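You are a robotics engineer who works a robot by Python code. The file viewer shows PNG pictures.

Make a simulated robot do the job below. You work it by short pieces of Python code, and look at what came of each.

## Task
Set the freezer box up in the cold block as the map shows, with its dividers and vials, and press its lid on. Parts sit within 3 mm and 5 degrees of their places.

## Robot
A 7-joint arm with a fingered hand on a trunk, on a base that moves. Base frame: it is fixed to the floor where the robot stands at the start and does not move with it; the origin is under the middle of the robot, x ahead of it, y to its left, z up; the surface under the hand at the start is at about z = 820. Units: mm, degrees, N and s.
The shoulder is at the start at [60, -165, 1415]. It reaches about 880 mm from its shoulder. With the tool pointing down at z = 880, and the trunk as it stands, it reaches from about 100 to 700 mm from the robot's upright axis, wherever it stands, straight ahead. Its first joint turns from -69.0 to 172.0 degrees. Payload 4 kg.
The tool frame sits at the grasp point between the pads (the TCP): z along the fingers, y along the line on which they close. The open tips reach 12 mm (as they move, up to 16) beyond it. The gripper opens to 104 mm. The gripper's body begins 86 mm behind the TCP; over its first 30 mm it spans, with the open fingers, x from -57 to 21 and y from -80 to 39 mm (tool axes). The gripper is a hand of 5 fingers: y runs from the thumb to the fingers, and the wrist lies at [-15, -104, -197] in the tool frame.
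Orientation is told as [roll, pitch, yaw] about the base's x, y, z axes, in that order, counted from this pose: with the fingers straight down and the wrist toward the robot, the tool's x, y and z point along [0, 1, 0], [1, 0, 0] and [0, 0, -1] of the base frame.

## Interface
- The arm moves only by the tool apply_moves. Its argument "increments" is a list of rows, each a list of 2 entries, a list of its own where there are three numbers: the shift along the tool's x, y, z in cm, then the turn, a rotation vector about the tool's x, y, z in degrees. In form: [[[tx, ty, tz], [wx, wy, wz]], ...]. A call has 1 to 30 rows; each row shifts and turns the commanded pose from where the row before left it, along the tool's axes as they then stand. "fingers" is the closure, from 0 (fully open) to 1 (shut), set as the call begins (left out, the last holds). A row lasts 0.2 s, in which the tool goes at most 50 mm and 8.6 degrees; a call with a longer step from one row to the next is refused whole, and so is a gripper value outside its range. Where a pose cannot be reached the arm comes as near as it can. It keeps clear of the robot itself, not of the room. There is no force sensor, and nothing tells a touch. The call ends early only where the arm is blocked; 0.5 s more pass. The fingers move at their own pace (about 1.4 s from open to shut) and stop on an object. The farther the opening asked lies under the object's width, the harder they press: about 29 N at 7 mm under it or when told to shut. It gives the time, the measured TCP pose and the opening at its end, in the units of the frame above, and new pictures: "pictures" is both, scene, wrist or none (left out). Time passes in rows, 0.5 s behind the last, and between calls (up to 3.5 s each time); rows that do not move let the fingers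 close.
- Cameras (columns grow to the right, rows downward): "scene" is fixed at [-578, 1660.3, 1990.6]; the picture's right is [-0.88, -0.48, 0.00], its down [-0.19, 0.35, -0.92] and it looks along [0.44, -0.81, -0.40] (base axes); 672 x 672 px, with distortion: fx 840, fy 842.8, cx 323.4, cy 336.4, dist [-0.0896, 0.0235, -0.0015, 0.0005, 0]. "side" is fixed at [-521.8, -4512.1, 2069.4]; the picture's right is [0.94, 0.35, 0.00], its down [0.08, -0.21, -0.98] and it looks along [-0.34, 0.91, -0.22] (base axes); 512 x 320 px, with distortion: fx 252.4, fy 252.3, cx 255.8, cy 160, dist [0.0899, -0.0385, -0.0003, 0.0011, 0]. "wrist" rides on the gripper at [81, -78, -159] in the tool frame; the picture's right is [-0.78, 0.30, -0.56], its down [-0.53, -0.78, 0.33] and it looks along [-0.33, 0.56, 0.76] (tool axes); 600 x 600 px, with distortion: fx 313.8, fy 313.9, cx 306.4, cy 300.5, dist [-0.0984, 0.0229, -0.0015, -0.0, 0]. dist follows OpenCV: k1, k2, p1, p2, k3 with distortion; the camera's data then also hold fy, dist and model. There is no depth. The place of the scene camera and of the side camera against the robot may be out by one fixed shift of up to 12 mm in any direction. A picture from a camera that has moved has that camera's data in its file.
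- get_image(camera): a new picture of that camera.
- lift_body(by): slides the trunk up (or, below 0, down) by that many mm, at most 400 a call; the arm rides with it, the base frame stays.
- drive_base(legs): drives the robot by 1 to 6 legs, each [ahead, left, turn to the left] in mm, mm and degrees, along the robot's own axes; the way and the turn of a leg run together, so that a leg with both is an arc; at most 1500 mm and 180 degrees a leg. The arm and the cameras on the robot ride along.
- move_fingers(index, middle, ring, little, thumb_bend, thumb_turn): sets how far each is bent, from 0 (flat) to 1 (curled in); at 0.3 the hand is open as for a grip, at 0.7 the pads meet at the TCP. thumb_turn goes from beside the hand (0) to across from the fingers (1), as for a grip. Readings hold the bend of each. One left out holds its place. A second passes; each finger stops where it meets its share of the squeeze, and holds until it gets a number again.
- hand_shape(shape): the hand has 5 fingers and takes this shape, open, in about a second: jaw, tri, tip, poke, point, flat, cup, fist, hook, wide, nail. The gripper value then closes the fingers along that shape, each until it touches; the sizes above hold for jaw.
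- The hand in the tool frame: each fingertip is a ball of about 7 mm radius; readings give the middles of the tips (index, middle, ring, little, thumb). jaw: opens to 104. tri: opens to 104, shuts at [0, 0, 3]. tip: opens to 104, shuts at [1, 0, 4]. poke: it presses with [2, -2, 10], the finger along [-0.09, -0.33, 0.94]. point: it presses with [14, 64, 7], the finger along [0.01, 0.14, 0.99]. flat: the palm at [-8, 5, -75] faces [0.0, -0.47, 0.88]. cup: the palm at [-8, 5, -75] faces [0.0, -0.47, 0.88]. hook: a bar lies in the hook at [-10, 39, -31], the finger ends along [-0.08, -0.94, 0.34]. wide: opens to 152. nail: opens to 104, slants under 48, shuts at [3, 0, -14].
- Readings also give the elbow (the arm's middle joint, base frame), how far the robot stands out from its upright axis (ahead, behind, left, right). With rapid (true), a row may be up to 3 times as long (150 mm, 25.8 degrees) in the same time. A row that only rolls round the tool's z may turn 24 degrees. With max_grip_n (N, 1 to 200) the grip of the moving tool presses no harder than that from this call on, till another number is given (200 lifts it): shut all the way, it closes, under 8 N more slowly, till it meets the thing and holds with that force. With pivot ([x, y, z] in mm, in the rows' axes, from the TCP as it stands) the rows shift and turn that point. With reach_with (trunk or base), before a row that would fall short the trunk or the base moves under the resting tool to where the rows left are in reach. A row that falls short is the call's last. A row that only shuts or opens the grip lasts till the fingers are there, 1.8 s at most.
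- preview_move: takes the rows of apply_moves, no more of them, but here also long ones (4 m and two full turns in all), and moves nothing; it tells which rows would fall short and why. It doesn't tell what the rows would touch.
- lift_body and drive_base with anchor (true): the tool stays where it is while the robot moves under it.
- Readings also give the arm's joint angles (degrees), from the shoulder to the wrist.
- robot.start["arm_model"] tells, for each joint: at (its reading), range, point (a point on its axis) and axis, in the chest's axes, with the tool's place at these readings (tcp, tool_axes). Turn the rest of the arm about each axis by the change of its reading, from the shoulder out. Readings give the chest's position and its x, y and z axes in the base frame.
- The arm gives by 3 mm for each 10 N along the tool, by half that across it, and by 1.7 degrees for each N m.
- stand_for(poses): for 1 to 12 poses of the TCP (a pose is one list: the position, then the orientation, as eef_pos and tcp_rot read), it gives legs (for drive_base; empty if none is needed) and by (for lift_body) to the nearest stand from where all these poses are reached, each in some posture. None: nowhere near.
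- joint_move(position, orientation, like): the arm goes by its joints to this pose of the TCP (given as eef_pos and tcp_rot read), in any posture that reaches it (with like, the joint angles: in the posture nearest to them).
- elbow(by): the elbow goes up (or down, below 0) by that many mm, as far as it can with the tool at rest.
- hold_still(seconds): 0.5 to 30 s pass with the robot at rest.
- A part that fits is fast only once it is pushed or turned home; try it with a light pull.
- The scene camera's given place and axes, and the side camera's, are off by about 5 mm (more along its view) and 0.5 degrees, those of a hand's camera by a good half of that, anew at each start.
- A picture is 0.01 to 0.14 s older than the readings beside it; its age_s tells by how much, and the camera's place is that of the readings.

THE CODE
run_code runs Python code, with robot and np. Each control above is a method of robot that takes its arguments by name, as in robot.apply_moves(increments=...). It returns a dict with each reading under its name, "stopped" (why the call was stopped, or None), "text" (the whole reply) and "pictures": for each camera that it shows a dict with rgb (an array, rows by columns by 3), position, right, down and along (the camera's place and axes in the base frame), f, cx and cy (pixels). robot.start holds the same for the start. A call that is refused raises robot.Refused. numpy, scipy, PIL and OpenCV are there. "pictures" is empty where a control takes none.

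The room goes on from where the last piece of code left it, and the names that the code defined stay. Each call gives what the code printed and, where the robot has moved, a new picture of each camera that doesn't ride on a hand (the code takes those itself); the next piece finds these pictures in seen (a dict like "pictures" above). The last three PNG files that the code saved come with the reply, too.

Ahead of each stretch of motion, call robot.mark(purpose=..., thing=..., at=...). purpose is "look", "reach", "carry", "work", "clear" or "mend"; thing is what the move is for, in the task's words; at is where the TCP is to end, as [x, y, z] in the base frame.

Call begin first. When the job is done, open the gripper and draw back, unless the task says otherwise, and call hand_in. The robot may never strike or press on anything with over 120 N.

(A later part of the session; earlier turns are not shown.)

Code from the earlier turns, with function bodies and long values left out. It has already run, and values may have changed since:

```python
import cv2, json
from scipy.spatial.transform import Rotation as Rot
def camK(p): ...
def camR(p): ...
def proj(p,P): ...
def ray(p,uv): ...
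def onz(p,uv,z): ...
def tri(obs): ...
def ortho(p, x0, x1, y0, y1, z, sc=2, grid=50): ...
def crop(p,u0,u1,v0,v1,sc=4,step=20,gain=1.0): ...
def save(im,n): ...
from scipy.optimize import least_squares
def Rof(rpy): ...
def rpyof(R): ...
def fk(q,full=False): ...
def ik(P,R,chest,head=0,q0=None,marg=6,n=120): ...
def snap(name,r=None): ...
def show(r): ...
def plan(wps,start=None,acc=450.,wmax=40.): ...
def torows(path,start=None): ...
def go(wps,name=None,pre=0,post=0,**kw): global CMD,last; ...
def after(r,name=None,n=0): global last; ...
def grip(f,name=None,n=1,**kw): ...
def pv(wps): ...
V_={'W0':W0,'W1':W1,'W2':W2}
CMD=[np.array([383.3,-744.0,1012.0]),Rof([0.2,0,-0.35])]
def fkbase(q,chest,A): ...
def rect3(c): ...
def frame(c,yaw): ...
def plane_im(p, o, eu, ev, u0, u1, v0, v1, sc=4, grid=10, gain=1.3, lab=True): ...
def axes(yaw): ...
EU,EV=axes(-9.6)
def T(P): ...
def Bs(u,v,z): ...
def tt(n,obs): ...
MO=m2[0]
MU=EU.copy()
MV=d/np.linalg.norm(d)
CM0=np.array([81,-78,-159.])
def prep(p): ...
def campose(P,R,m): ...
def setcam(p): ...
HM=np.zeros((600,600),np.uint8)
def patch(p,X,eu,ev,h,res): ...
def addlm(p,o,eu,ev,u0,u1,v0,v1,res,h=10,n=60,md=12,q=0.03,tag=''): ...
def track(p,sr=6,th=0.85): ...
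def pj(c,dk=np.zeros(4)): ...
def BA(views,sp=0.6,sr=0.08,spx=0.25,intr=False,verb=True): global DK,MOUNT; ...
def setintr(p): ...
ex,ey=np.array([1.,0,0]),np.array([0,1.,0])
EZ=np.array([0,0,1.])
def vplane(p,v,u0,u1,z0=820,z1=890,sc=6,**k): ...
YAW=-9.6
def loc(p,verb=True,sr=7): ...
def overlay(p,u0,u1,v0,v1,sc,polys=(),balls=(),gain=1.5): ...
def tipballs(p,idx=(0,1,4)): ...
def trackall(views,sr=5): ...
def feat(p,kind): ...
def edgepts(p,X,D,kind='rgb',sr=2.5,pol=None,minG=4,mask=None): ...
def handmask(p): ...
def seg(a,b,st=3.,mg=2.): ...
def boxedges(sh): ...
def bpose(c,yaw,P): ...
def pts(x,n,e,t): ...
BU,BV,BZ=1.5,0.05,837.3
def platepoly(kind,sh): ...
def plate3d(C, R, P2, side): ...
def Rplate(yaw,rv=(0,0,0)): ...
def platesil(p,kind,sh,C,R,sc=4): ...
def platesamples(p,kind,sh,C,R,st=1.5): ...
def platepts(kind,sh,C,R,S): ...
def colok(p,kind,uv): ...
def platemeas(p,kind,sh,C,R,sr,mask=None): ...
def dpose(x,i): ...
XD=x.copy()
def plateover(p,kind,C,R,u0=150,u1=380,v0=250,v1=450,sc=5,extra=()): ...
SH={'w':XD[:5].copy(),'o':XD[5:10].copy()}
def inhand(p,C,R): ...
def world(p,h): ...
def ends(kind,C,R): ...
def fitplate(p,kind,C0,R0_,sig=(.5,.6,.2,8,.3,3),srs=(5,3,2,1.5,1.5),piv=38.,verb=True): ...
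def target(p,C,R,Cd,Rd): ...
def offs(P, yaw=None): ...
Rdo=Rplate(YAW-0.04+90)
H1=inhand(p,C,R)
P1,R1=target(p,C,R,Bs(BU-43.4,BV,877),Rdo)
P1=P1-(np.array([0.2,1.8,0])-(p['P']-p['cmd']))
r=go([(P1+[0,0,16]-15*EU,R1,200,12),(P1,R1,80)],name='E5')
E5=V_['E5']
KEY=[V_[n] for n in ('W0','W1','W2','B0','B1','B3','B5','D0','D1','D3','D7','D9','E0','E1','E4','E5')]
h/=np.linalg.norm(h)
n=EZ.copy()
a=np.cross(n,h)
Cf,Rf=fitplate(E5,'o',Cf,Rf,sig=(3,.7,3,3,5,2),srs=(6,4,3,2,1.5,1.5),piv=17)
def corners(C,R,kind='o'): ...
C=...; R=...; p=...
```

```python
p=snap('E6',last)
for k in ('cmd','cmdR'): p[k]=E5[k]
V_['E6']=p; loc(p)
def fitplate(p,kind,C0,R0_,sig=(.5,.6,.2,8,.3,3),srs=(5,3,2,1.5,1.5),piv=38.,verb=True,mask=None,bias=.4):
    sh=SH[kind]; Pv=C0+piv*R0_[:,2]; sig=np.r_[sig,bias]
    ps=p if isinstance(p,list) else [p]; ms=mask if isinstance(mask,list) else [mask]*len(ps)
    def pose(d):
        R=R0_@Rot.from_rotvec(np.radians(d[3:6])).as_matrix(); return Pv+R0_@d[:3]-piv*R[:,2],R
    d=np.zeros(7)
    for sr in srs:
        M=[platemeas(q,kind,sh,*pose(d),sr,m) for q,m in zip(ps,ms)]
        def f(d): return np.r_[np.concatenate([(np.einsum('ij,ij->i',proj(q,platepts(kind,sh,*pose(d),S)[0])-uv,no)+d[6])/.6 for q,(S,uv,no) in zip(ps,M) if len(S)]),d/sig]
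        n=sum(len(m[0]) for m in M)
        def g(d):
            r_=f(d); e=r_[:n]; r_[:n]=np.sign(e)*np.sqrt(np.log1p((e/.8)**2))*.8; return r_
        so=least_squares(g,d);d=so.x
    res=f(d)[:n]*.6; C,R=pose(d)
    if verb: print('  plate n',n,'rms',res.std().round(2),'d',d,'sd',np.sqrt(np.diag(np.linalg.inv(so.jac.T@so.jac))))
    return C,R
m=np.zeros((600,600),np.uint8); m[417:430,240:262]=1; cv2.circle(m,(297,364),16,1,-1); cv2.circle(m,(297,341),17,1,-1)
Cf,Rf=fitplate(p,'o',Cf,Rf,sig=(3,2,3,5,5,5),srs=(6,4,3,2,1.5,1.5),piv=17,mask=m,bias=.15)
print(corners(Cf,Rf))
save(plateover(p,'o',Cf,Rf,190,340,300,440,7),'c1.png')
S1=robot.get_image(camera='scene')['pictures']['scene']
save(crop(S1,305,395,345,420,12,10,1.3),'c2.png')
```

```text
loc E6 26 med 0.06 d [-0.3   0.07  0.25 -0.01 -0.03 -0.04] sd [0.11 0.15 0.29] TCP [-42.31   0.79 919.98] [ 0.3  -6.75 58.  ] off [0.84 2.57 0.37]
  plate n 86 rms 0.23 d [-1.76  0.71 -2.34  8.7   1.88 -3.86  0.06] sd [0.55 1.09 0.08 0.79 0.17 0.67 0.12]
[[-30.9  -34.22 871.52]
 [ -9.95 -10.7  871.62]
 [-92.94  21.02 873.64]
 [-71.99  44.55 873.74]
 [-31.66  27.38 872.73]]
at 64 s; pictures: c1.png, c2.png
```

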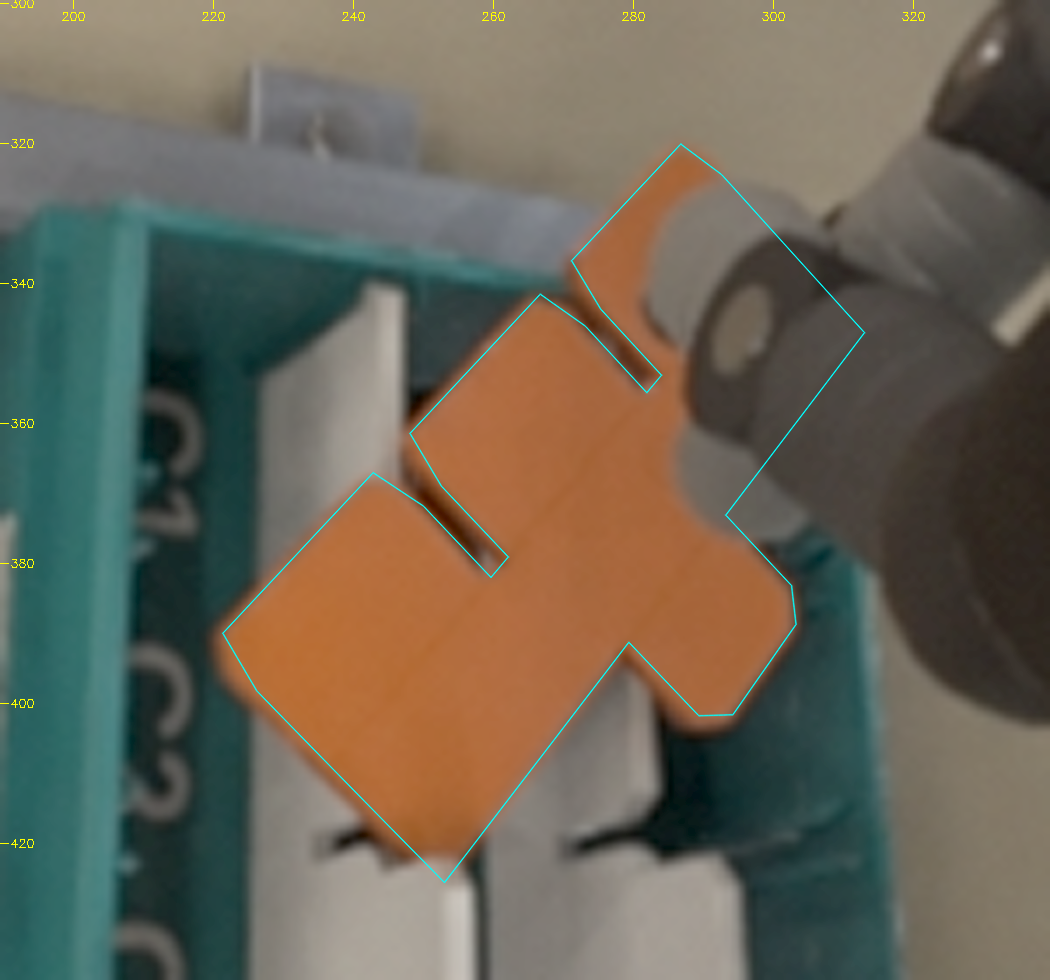

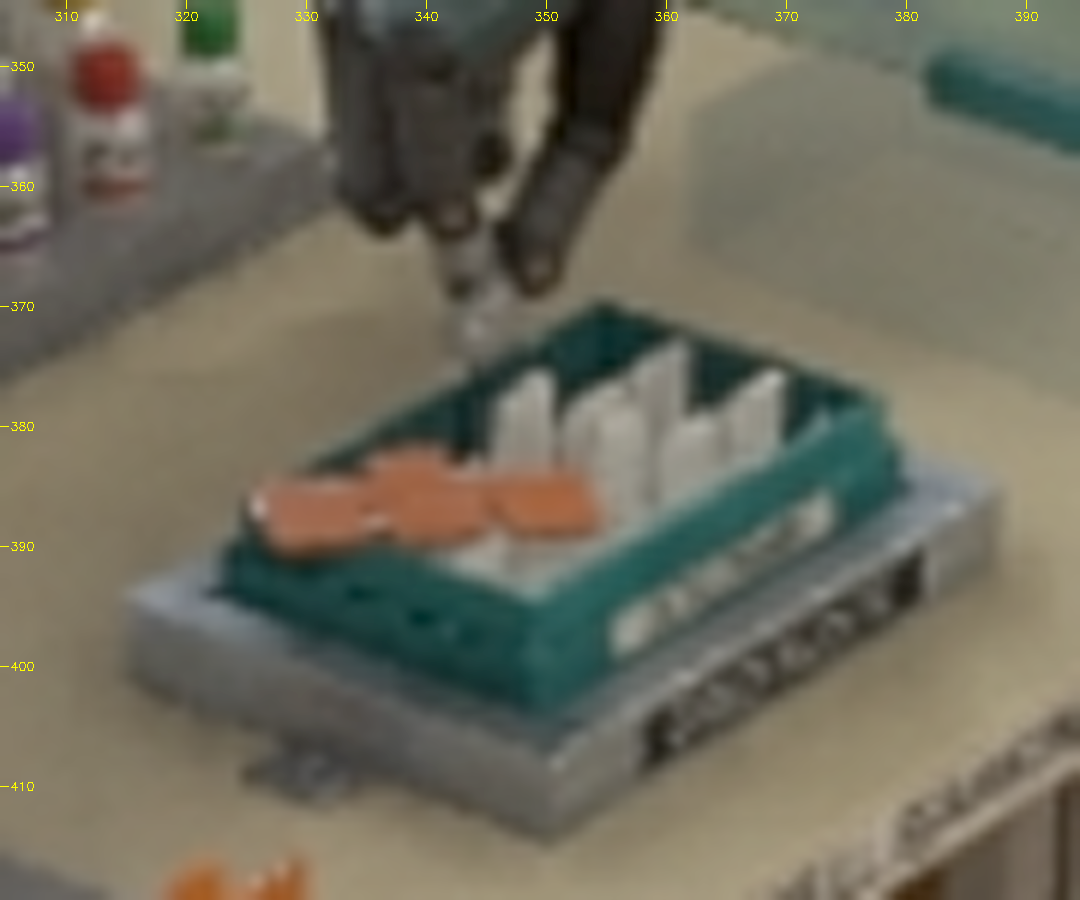

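```python
for n_ in ('D0','D1','D7','E1','E4','E0','B5'): pass
# refit the standing dividers in the adjusted frame
OD={}
for n_,i in (('o1',2),('o3',4),('o4',5)):
    C,R=dpose(XD,i); R=Rplate(YAW)
    C,R=fitplate([V_[k] for k in ('E1','E4','E0','E5','D0')],'o',C,R,sig=(1,1,.3,.5,.1,.5),srs=(2.5,1.5),piv=20,mask=HM,verb=False); OD[n_]=(C,R); print(n_,T(C),T(C+38*R[:,2]))
G=OD['o1'][0]+[0,0,893-827]
robot.mark(purpose='reach',thing='orange divider',at=(G+[0,0,-23]).tolist())
Gc=G-offs(G,YAW)
r=go([(CMD[0]+[0,0,8]-25*EU,None,150,15),(Gc+[0,0,28]+15*EU,[0,-4.5,YAW],200,18),(Gc,[0,-4.5,YAW],100)],name='F0',fingers=0.82,max_grip_n=6); p=loc(V_['F0']); print(r['fingertips'],r['bend'])
save(overlay(p,200,400,270,450,5,balls=tipballs(p,(0,4))),'c1.png')
```

```text
o1 [-231.2   -65.62  826.72] [-231.22  -65.55  864.72]
o3 [-231.43   54.56  826.61] [-231.43   54.6   864.61]
o4 [-231.39   94.63  826.71] [-231.4    94.57  864.71]
F0 rows 14 t 67.7 stop None cmd [ 398.23 -126.73  892.82] meas-cmd [-0.93  1.03 -0.42] [ 0.1  -0.02  0.11] grip 16.6
   !! ["joints allow a turn about the tool's z of: [20.0, -300.0]"]
  loc F0 197 med 0.04 d [-0.84  0.11 -0.37 -0.01  0.   -0.  ] sd [0.16 0.13 0.11] TCP [-230.63  -66.01  892.63] [ 0.04 -4.54 -9.54] off [-1.26  1.13 -0.2 ]
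[[3.8, -5.0, -5.0], [-8.6, -4.4, -46.4], [-25.4, -6.9, -55.6], [-35.4, -8.9, -62.5], [10.5, 5.7, -4.5]] [0.75, 0.93, 0.95, 0.96, 0.81, 0.99]
at 68 s; pictures: scene, side, c1.png
```

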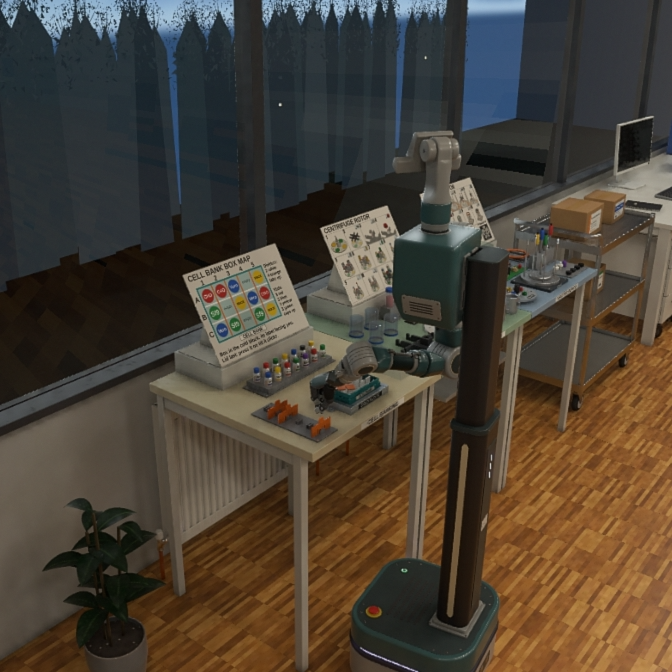

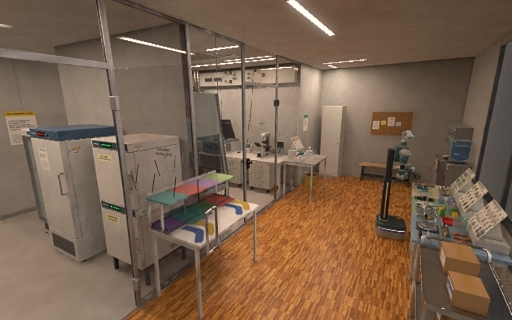

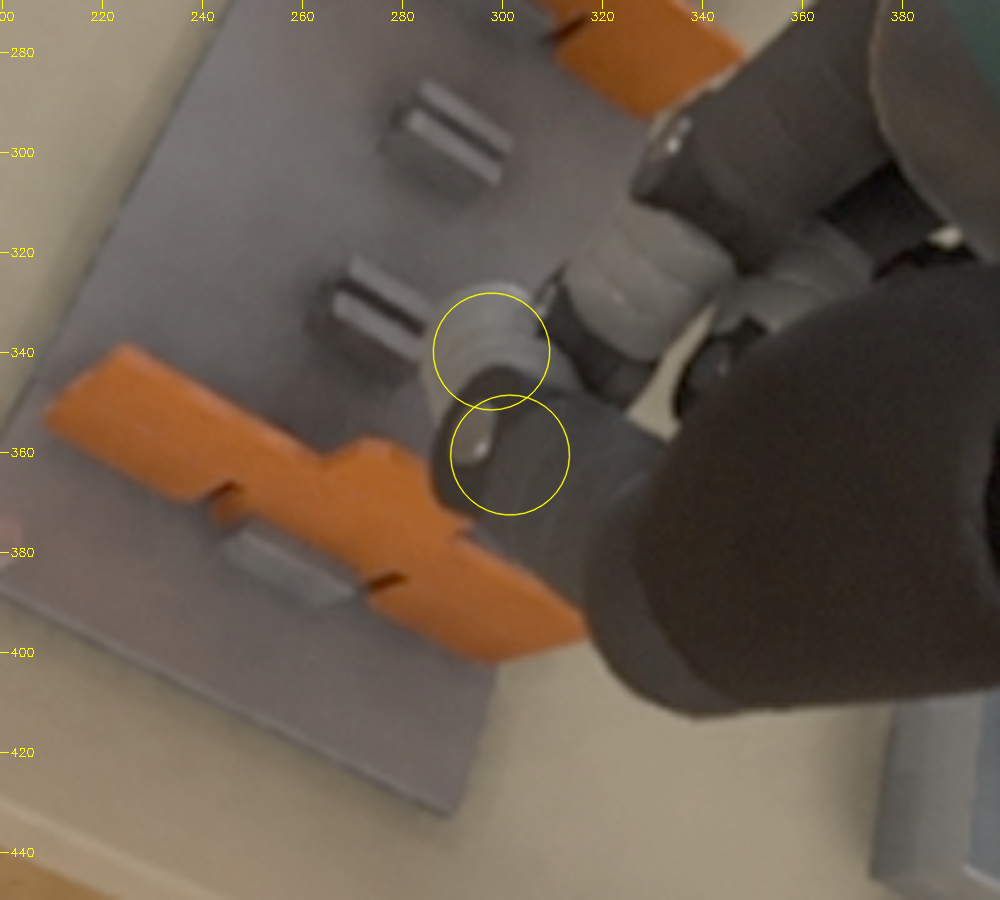

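```python
robot.mark(purpose='mend',thing='orange divider',at=p['P'].tolist())
r=robot.move_fingers(index=0.6,thumb_bend=0.6,thumb_turn=0.85); print(r['fingertips'],r['bend'],r['grip_width'])
q=snap('F1',r); save(crop(q,200,400,270,450,4),'c1.png')
```

```text
[[4.7, 3.4, 0.1], [-8.6, -4.4, -46.4], [-25.4, -6.9, -55.6], [-35.4, -8.9, -62.5], [15.2, -15.0, 2.0]] [0.72, 0.93, 0.95, 0.96, 0.64, 0.94] 6.8
at 69 s; pictures: scene, side, c1.png
```

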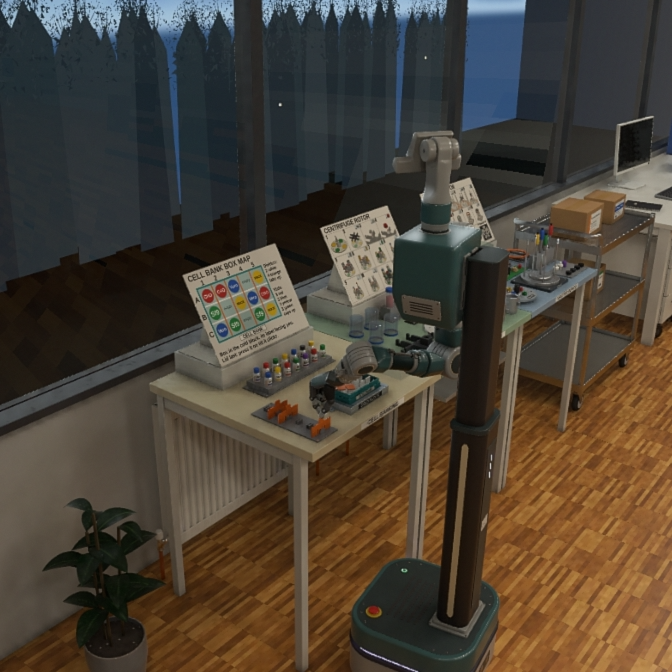

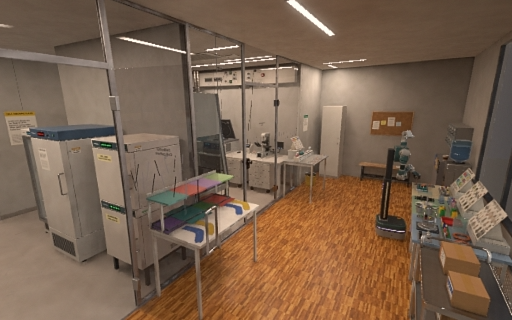

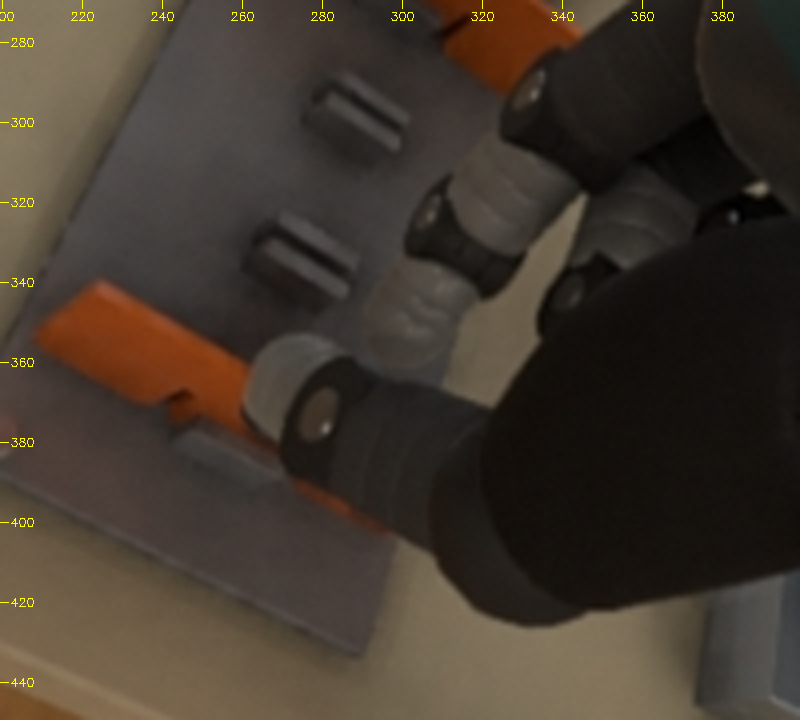

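```python
robot.mark(purpose='reach',thing='orange divider',at=(G+[0,0,-23]).tolist())
r=grip(0.82,n=2,max_grip_n=10); print(r['fingertips'],r['bend'])
t=np.array(r['fingertips'])
if t[0,1]>12 and t[4,1]<-12 and abs(t[0,0]-t[4,0])<3:
    p=V_['F0']; G=OD['o1'][0]+[0,0,43.0]; G=G-0.3*EV
    r=go([(G-(p['P']-p['cmd']),None,60)],name='F2'); loc(V_['F2']); print(r['fingertips'])
    r=grip(0.99,name='F3',n=2); p=loc(V_['F3']); p['contact']=True; print(r['fingertips'],r['bend'])
    C,R=fitplate(p,'o',*OD['o1'],sig=(.5,1.5,.1,3,.1,2)); print(ends('o',C,R))
    save(plateover(p,'o',C,R,190,370,290,430,6),'c1.png')
```

```text
None rows 2 t 69.7 stop None cmd [ 398.23 -126.73  892.82] meas-cmd [-0.63  1.03 -0.02] [ 0.08 -0.12  0.11] grip 19.1
   !! ["joints allow a turn about the tool's z of: [20.0, -300.0]"]
[[-0.5, 15.5, 3.6], [-8.6, -4.4, -46.4], [-25.4, -6.9, -55.6], [-35.4, -8.9, -62.5], [-0.1, -18.3, 2.0]] [0.63, 0.93, 0.95, 0.96, 0.63, 1.0]
F2 rows 3 t 70.7 stop None cmd [ 398.42 -126.18  869.92] meas-cmd [-2.22  1.78 -0.12] [-0.02 -0.1   0.1 ] grip 19.1
   !! ["joints allow a turn about the tool's z of: [20.0, -300.0]"]
  loc F2 183 med 0.04 d [ 0.07 -0.35 -0.24 -0.01  0.12  0.05] sd [0.17 0.13 0.12] TCP [-230.8   -65.4   869.86] [ 0.03 -4.55 -9.51] off [-0.81  0.65 -0.05]
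[[-0.5, 15.5, 3.6], [-8.6, -4.4, -46.4], [-25.4, -6.9, -55.6], [-35.4, -8.9, -62.5], [-0.1, -18.3, 2.0]]
F3 rows 2 t 72.0 stop None cmd [ 398.42 -126.18  869.92] meas-cmd [-2.02  1.78  0.28] [ 0.08 -0.12  0.11] grip 0.0
   !! ["joints allow a turn about the tool's z of: [20.0, -300.0]"]
  loc F3 184 med 0.04 d [-0.07 -0.08 -0.2  -0.02  0.11  0.05] sd [0.17 0.13 0.12] TCP [-231.1   -65.38  870.29] [ 0.08 -4.58 -9.53] off [-0.74  0.94  0.38]
[[4.6, 4.6, 5.7], [-9.1, -3.7, -50.2], [-24.8, -7.6, -58.7], [-34.5, -8.3, -65.6], [0.9, -7.4, 3.0]] [0.68, 0.95, 0.97, 0.98, 0.7, 1.0]
  plate n 62 rms 0.28 d [-0.89 -0.13 -0.02  0.54 -0.01  3.09  0.05] sd [0.17 0.24 0.1  0.64 0.1  0.33 0.24]
[[-275.08  -67.72  826.66]
 [-233.59  -65.44  826.7 ]
 [-192.1   -63.17  826.74]
 [-233.61  -65.69  858.7 ]]
at 72 s; pictures: scene, side, c1.png
```

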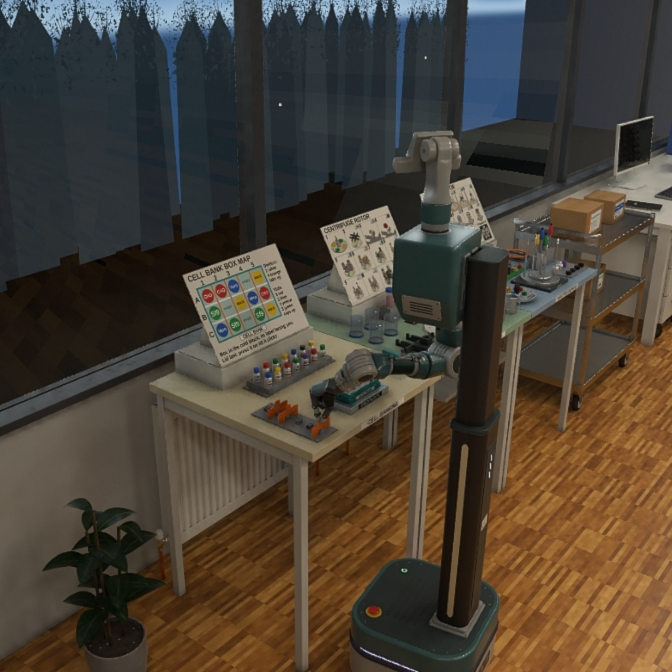

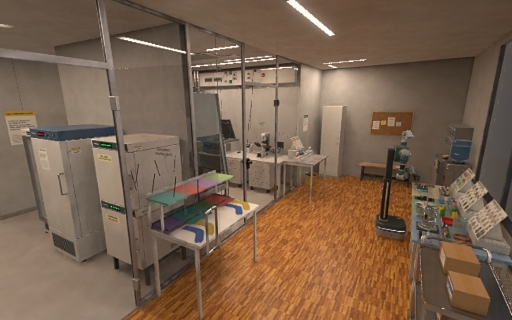

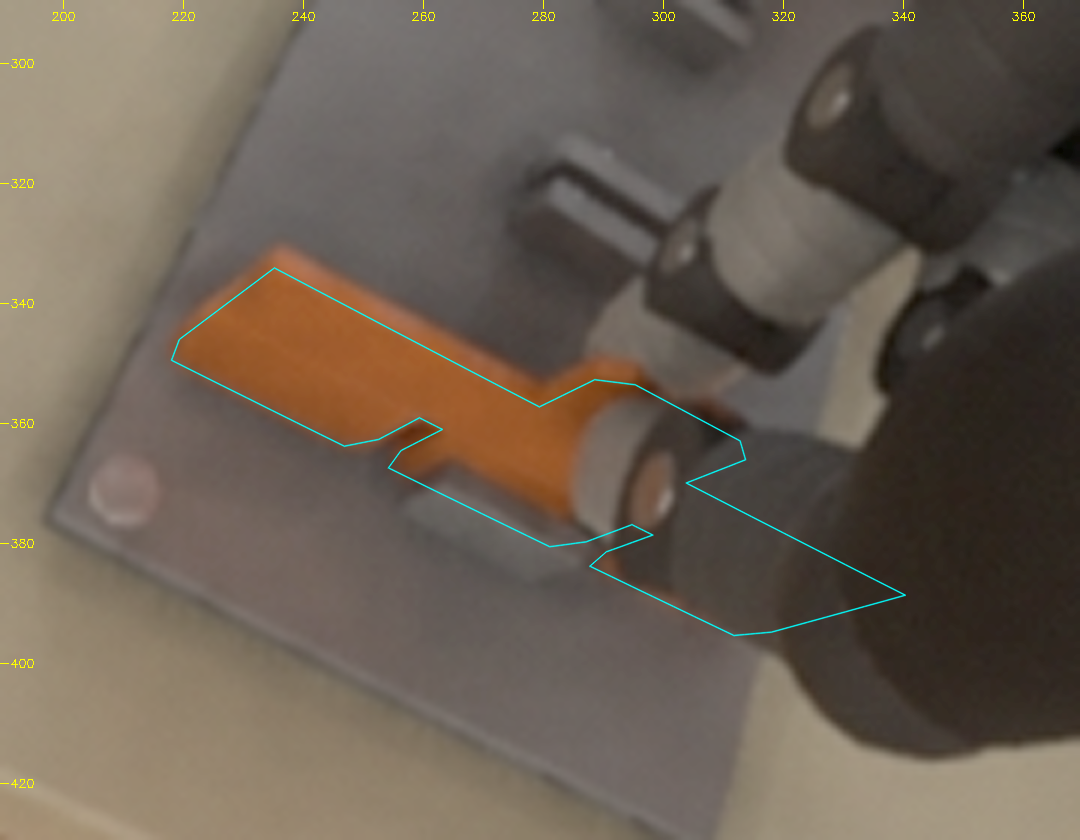

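```python
CH=np.array(last['chest position']); print(CH,last['joint angles'])
def Ry_tool(R,deg): return R@Rot.from_rotvec([0,np.radians(deg),0]).as_matrix()
def chk(n,P,R,q0=None):
    q,e1,e2,el=ik(P,R,CH,0.3,q0=last['joint angles'] if q0 is None else q0,marg=2); print(n,np.round(q),round(e1,1),round(e2,1),T(el).round(),'cam',T(P+R@CM0).round(),'wrist',T(P+R@[-15,-104,-197]).round())
chk('pick',Bs(-50,8,873),Ry_tool(Rof([0,0,YAW+48]),28))
chk('L',Bs(45,0,880),Ry_tool(Rof([0,0,YAW]),-62))
chk('holder',Bs(-231,-25,845),Ry_tool(Rof([0,0,YAW+90]),-62))
chk('holder o1',Bs(-231,-65,845),Ry_tool(Rof([0,0,YAW+90]),-62))
chk('yaw-99',Bs(16,0,880),Rof([0,-3.7,YAW-90]))
chk('yaw-99',Bs(16,0,940),Rof([0,-3.7,YAW-90]))
for P,R in ((Bs(16,0,940),Rof([0,-3.7,YAW-90])),(Bs(16,0,880),Rof([0,-3.7,YAW-90]))):
    pv([(CMD[0]+[0,0,60],None),(P,R)])
```

```text
[  99.1 -257.3 1336.1] [-4.5, -0.3, -65.5, 106.4, -43.9, -90.4, 68.0]
pick [ 18.  57. -60. 113.  69. -31.   7.] 0.0 0.0 [ 358. -134. 1153.] cam [  10.  -42. 1051.] wrist [  98.   17. 1040.]
L [-19.  -3. -32. 104. -80. -89.  18.] 0.0 0.0 [  85. -348. 1010.] cam [-133.  -78.  883.] wrist [-122. -104.  986.]
holder [  2.  19. -76. 101. -59. -46.   6.] 0.0 0.0 [ 187. -217. 1010.] cam [-153. -203.  848.] wrist [-127. -192.  951.]
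holder o1 [ -2.  19. -77. 102. -65. -48.   7.] 0.0 0.0 [ 188. -245. 1009.] cam [-153. -243.  848.] wrist [-127. -232.  951.]
yaw-99 [ -12.  -19.  -14.  111.  -63. -110.   94.] 0.0 0.0 [  -7. -317. 1019.] cam [ -72.   81. 1034.] wrist [-100.  -15. 1070.]
yaw-99 [ -10.  -21.  -16.  119.  -71. -113.   84.] 11.2 2.4 [ -21. -309. 1022.] cam [ -72.   81. 1094.] wrist [-100.  -15. 1130.]
16 would fall short: row 12, 13, 14, 15, 16 (row 12: the arm would meet the robot's body; short by 19.0 mm and 7.0 degrees; the last pose is in reach with the trunk moved by -50.0 mm; with reach_with the robot looks for a place from which the rows are in reach)
fingertips at the last pose, as now bent (base frame): [[424.0, -383.0, 935.0], [412.0, -369.0, 990.0], [397.0, -363.0, 998.0], [388.0, -359.0, 1004.0], [422.0, -372.0, 937.0]]
16 would fall short: row 15, 16 (row 15: the arm would meet the robot's body; short by 14.0 mm and 5.0 degrees; the last pose is in reach with the trunk moved by 50.0 mm; with reach_with the robot looks for a place from which the rows are in reach)
fingertips at the last pose, as now bent (base frame): [[423.0, -383.0, 875.0], [412.0, -370.0, 930.0], [397.0, -363.0, 938.0], [388.0, -359.0, 944.0], [422.0, -372.0, 876.0]]
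at 72 s; pictures: scene, side
```

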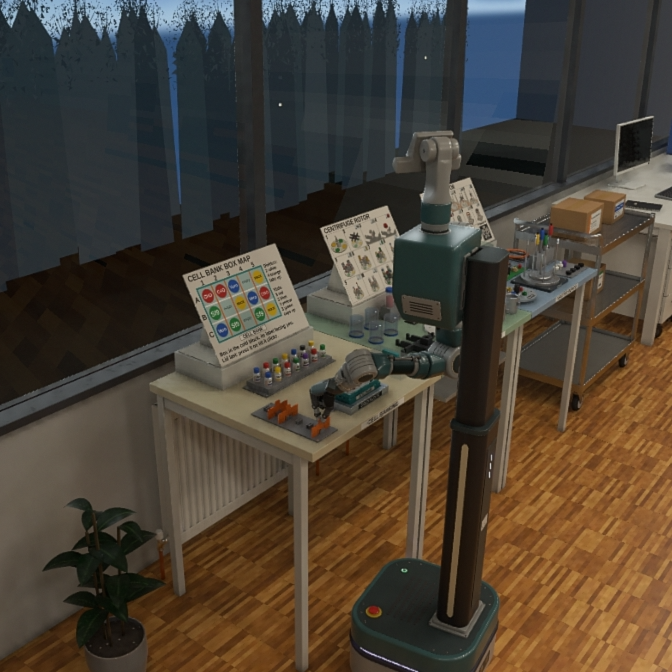

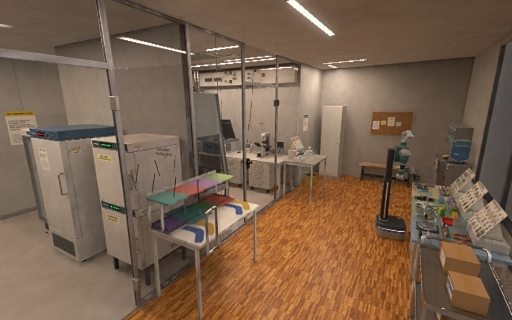

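```python
def toolray(p,uv,x):
    d=p['R'].T@ray(p,uv)[0]; c=p['R'].T@(p['position']-p['P']); return c+d*(x-c[0])/d[0]
for n_ in ('D2','B3','E1','D0'): 
    if n_ not in [k['name'] for k in KEY]: loc(V_[n_],verb=False)
print('closed idx DIP',toolray(V_['D2'],(298,321),17.5),'PIP',toolray(V_['D2'],(324.5,293),18),'tip',V_['D2']['tips'][0])
print('closed thumb IP',toolray(V_['D2'],(300,370.5),9),V_['D2']['tips'][4])
print('87 idx DIP',toolray(V_['B3'],(316.5,277),16.5),'PIP',toolray(V_['B3'],(341,257),17.5),V_['B3']['tips'][0])
print('87 thumb IP',toolray(V_['B3'],(278.5,437),9),V_['B3']['tips'][4])
print('22 thumb IP',toolray(V_['D0'],(292,393),9),V_['D0']['tips'][4])
print('mid DIP',toolray(V_['E1'],(341.5,343),-1.5),V_['E1']['tips'][1])
save(crop(V_['E1'],270,440,230,450,5,10,2.0),'c1.png')
save(crop(V_['B3'],250,440,230,480,4,10,2.0),'c2.png')
save(crop(S1,320,380,325,385,14,10,2.0),'c3.png')
```

```text
closed idx DIP [ 17.5   13.04 -10.66] PIP [ 18.    24.5  -32.26] tip [9.6 5.9 4.6]
closed thumb IP [  9.   -16.47 -17.38] [-0.3 -6.   1.4]
87 idx DIP [ 16.5   49.03 -10.82] PIP [ 17.5   51.15 -36.28] [ 8.6 48.1  4.5]
87 thumb IP [  9.   -52.28 -18.93] [ -1.  -51.8   3.7]
22 thumb IP [  9.   -29.42 -17.16] [ -0.2 -18.6   2.4]
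mid DIP [ -1.5   2.8 -32.7] [ -9.7  -3.1 -47.2]
at 72 s; pictures: c1.png, c2.png, c3.png
```

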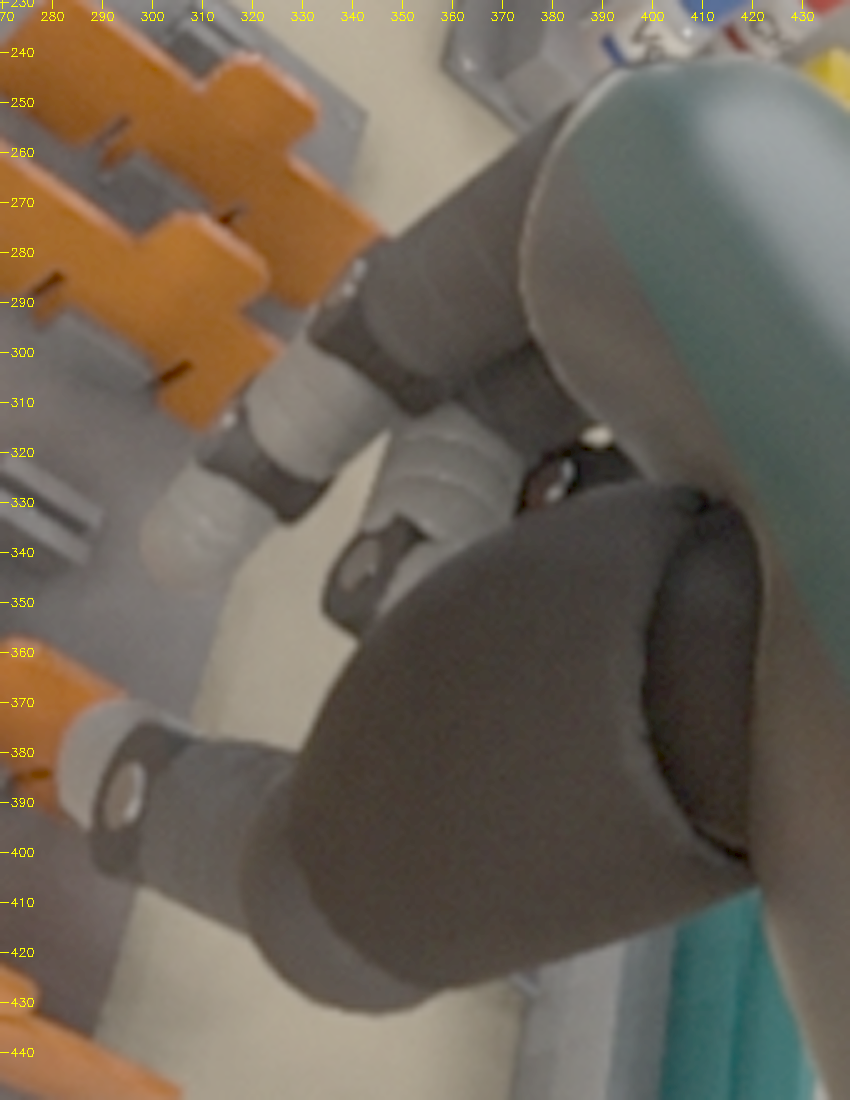

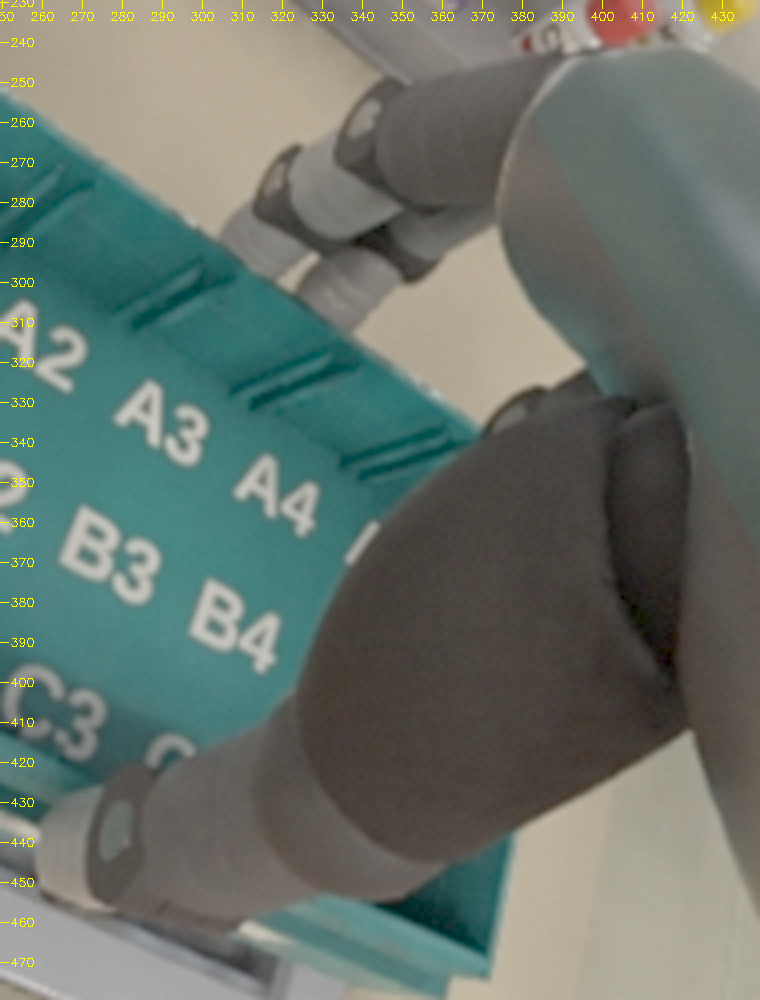

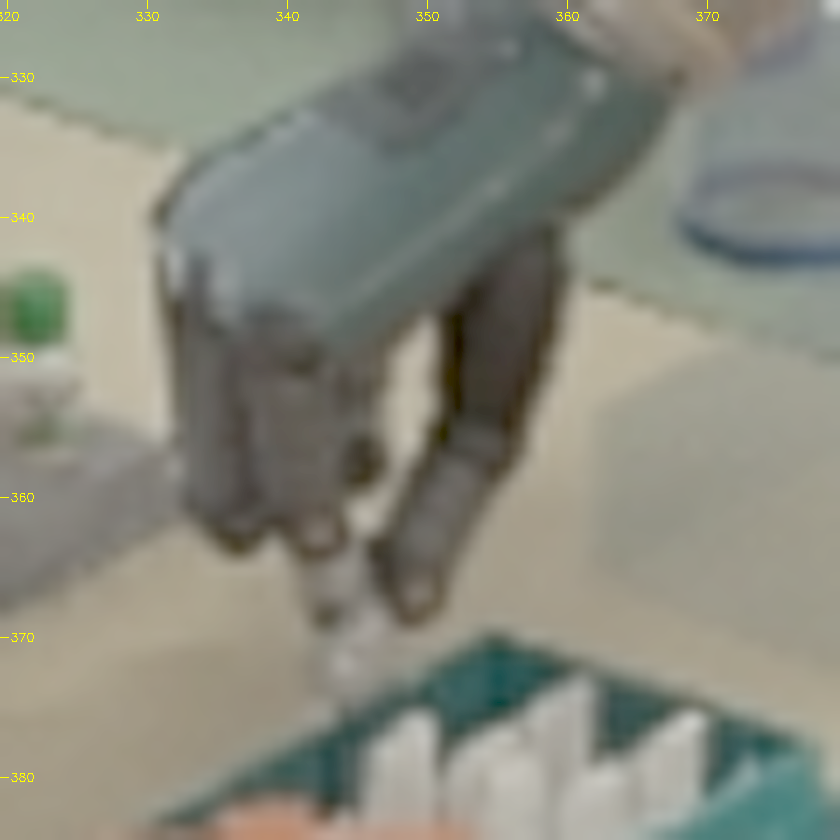

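```python
# put the fallen plate at the height of its supports (slide along the ray)
p=V_['E6']; Cm=Cf+16*Rf[:,2]; d=Cm-p['position']; Cf2=Cf+d*((871.3-Cm[2])/d[2]); print(corners(Cf2,Rf))
def pickpose(C,R,H=14.,th=28.):
    a=R[:,0]*np.sign(R[:,0]@(-EU)); h=R[:,2]; n=R[:,1]*np.sign(R[2,1])
    Rt=Ry_tool(np.c_[-h,a,-n],th); return C+H*h-Rt@[0.5,0,3.5],Rt
G,Rg=pickpose(Cf2,Rf); print(np.linalg.det(Rg),T(G),rpyof(Rg),'wrist',T(G+Rg@[-15,-104,-197]))
robot.mark(purpose='mend',thing='fallen orange divider',at=G.tolist())
off=np.array([0.3,2.0,0.2])
wp=[(CMD[0]+[0,0,55],None,130,25),(G-off+[0,0,48]-15*EU,Rg,200,14),(G-off+[0,0,26],Rg,90)]
pv(wp)
r=go(wp,name='G0',fingers=0.07,pre=2); p=loc(V_['G0']); print(r['fingertips'],r['joint angles'])
save(p['rgb'],'w.png')
save(plateover(p,'o',Cf2,Rf,180,400,250,480,5),'c1.png')
```

```text
[[-31.35 -33.43 870.19]
 [-10.4   -9.91 870.29]
 [-93.39  21.82 872.31]
 [-72.44  45.34 872.41]
 [-32.11  28.17 871.39]]
0.9999999999999999 [-50.12   6.2  874.15] [27.82 -1.46 38.72] wrist [ 100.67   12.79 1038.68]
14 every row is in reach
fingertips at the last pose, as now bent (base frame): [[437.0, -309.0, 897.0], [453.0, -343.0, 940.0], [462.0, -360.0, 940.0], [468.0, -370.0, 941.0], [430.0, -319.0, 897.0]]
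G0 rows 16 t 80.5 stop None cmd [ 437.77 -317.61  899.95] meas-cmd [-0.67 -0.19 -1.15] [-0.27 -0.01  0.08] grip 91.4
   !! ["joints allow a turn about the tool's z of: [150.0, -190.0]"]
  loc G0 39 med 0.07 d [-0.01  0.84 -0.09 -0.03 -0.02  0.01] sd [0.13 0.15 0.26] TCP [-48.59   6.31 899.  ] [27.56 -1.34 38.84] off [ 0.15  0.47 -0.95]
[[-0.3, 54.9, 3.6], [-8.8, -3.9, -47.0], [-25.5, -7.1, -56.5], [-35.5, -9.4, -62.2], [0.0, -56.2, 1.6]] [9.8, 55.1, -47.8, 117.6, 66.0, -38.5, 7.1]
at 81 s; pictures: scene, side, w.png, c1.png
```

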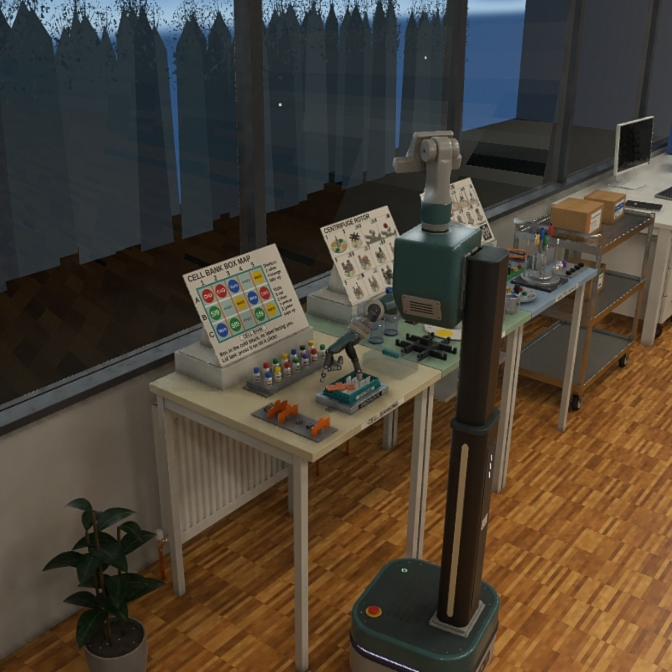

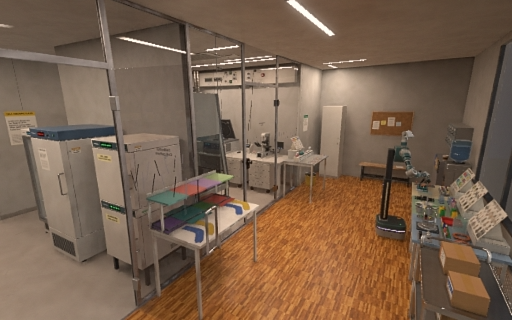

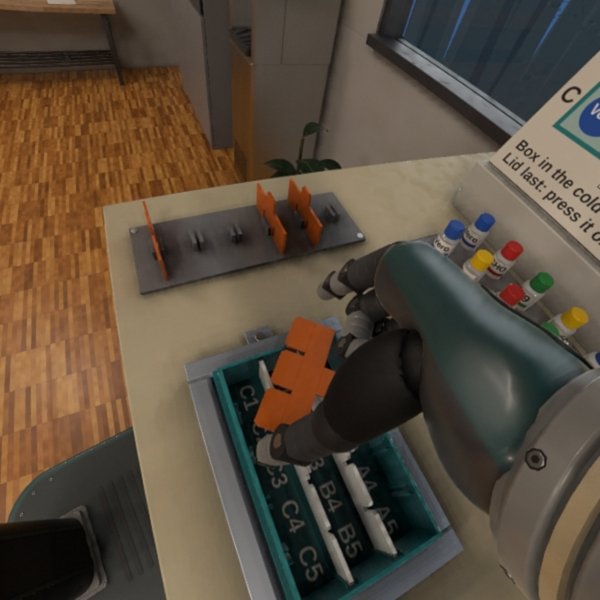

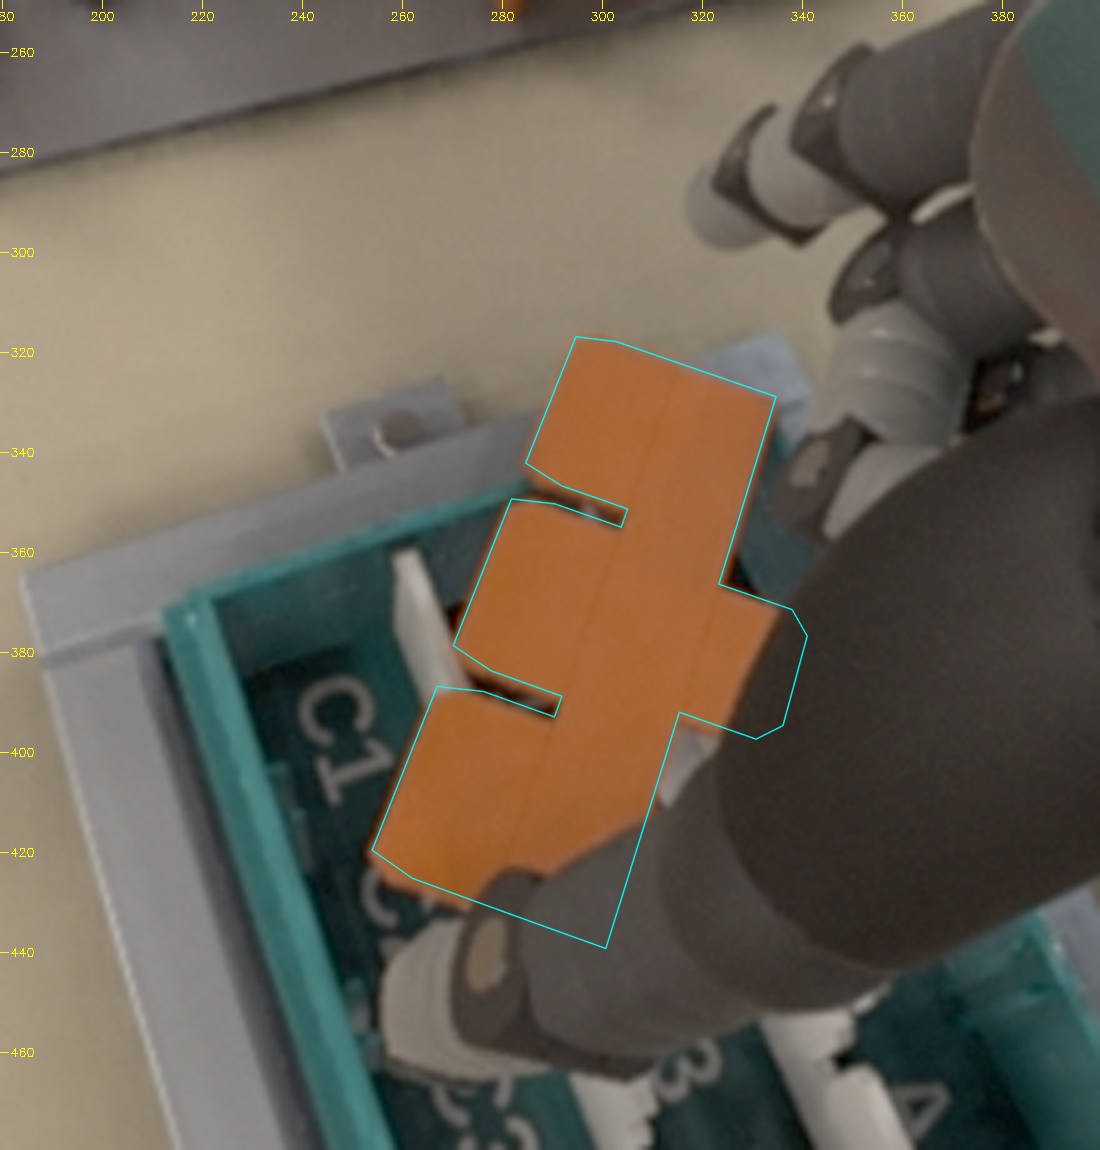

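```python
G0=V_['G0']
m2=np.zeros((600,600),np.uint8); cv2.fillPoly(m2,[np.array([(272,432),(280,421),(306,412),(312,402),(322,396),(334,370),(400,370),(400,470),(250,470),(250,436)])],1)
Cf3,Rf3=fitplate([V_['E6'],G0],'o',Cf2,Rf,sig=(2,1,2,1,1,1),srs=(3,2,1.5),piv=17,mask=[m,m2],bias=.2); print(corners(Cf3,Rf3))
G,Rg=pickpose(Cf3,Rf3,H=14.3); print(T(G),rpyof(Rg))
dR=Rg@G0['R'].T; Gc=G-(G0['P']-G0['cmd'])-[0,0,0.2]
r=go([(Gc+[0,0,14],dR@G0['cmdR'],50,3),(Gc,dR@G0['cmdR'],30)],name='G1'); p=loc(V_['G1']); print(r['fingertips'])
for i in (0,4): 
    X=p['P']+p['R']@p['tips'][i]; print('tip in plate frame (a,n,h)',Rf3.T@(X-Cf3))
save(plateover(p,'o',Cf3,Rf3,180,400,250,480,5),'c1.png')
```

```text
plate n 195 rms 0.31 d [-0.55  0.49 -0.01  0.08 -0.18 -0.44  0.21] sd [0.15 0.31 0.06 0.52 0.1  0.27 0.07]
[[-31.05 -33.88 871.01]
 [-10.03 -10.42 871.06]
 [-92.94  21.57 872.5 ]
 [-71.92  45.03 872.55]
 [-31.63  27.73 871.83]]
[-49.53   6.06 874.64] [27.9  -1.03 38.54]
G1 rows 4 t 81.6 stop None cmd [ 437.68 -316.65  875.39] meas-cmd [-0.18  1.75 -0.29] [ 0.13 -0.1  -0.12] grip 91.4
   !! ["joints allow a turn about the tool's z of: [100.0, -180.0]"]
  loc G1 27 med 0.06 d [ 0.02  0.92  0.25 -0.03 -0.03  0.04] sd [0.17 0.19 0.33] TCP [-50.64   6.04 874.96] [28.23 -1.35 38.29] off [ 0.32  1.58 -0.43]
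[[-0.3, 54.9, 3.6], [-8.8, -3.9, -47.0], [-25.5, -7.1, -56.5], [-35.5, -9.4, -62.2], [0.0, -56.2, 1.6]]
tip in plate frame (a,n,h) [55.75  0.16 14.43]
tip in plate frame (a,n,h) [-55.37   1.44  14.62]
at 82 s; pictures: scene, side, c1.png
```

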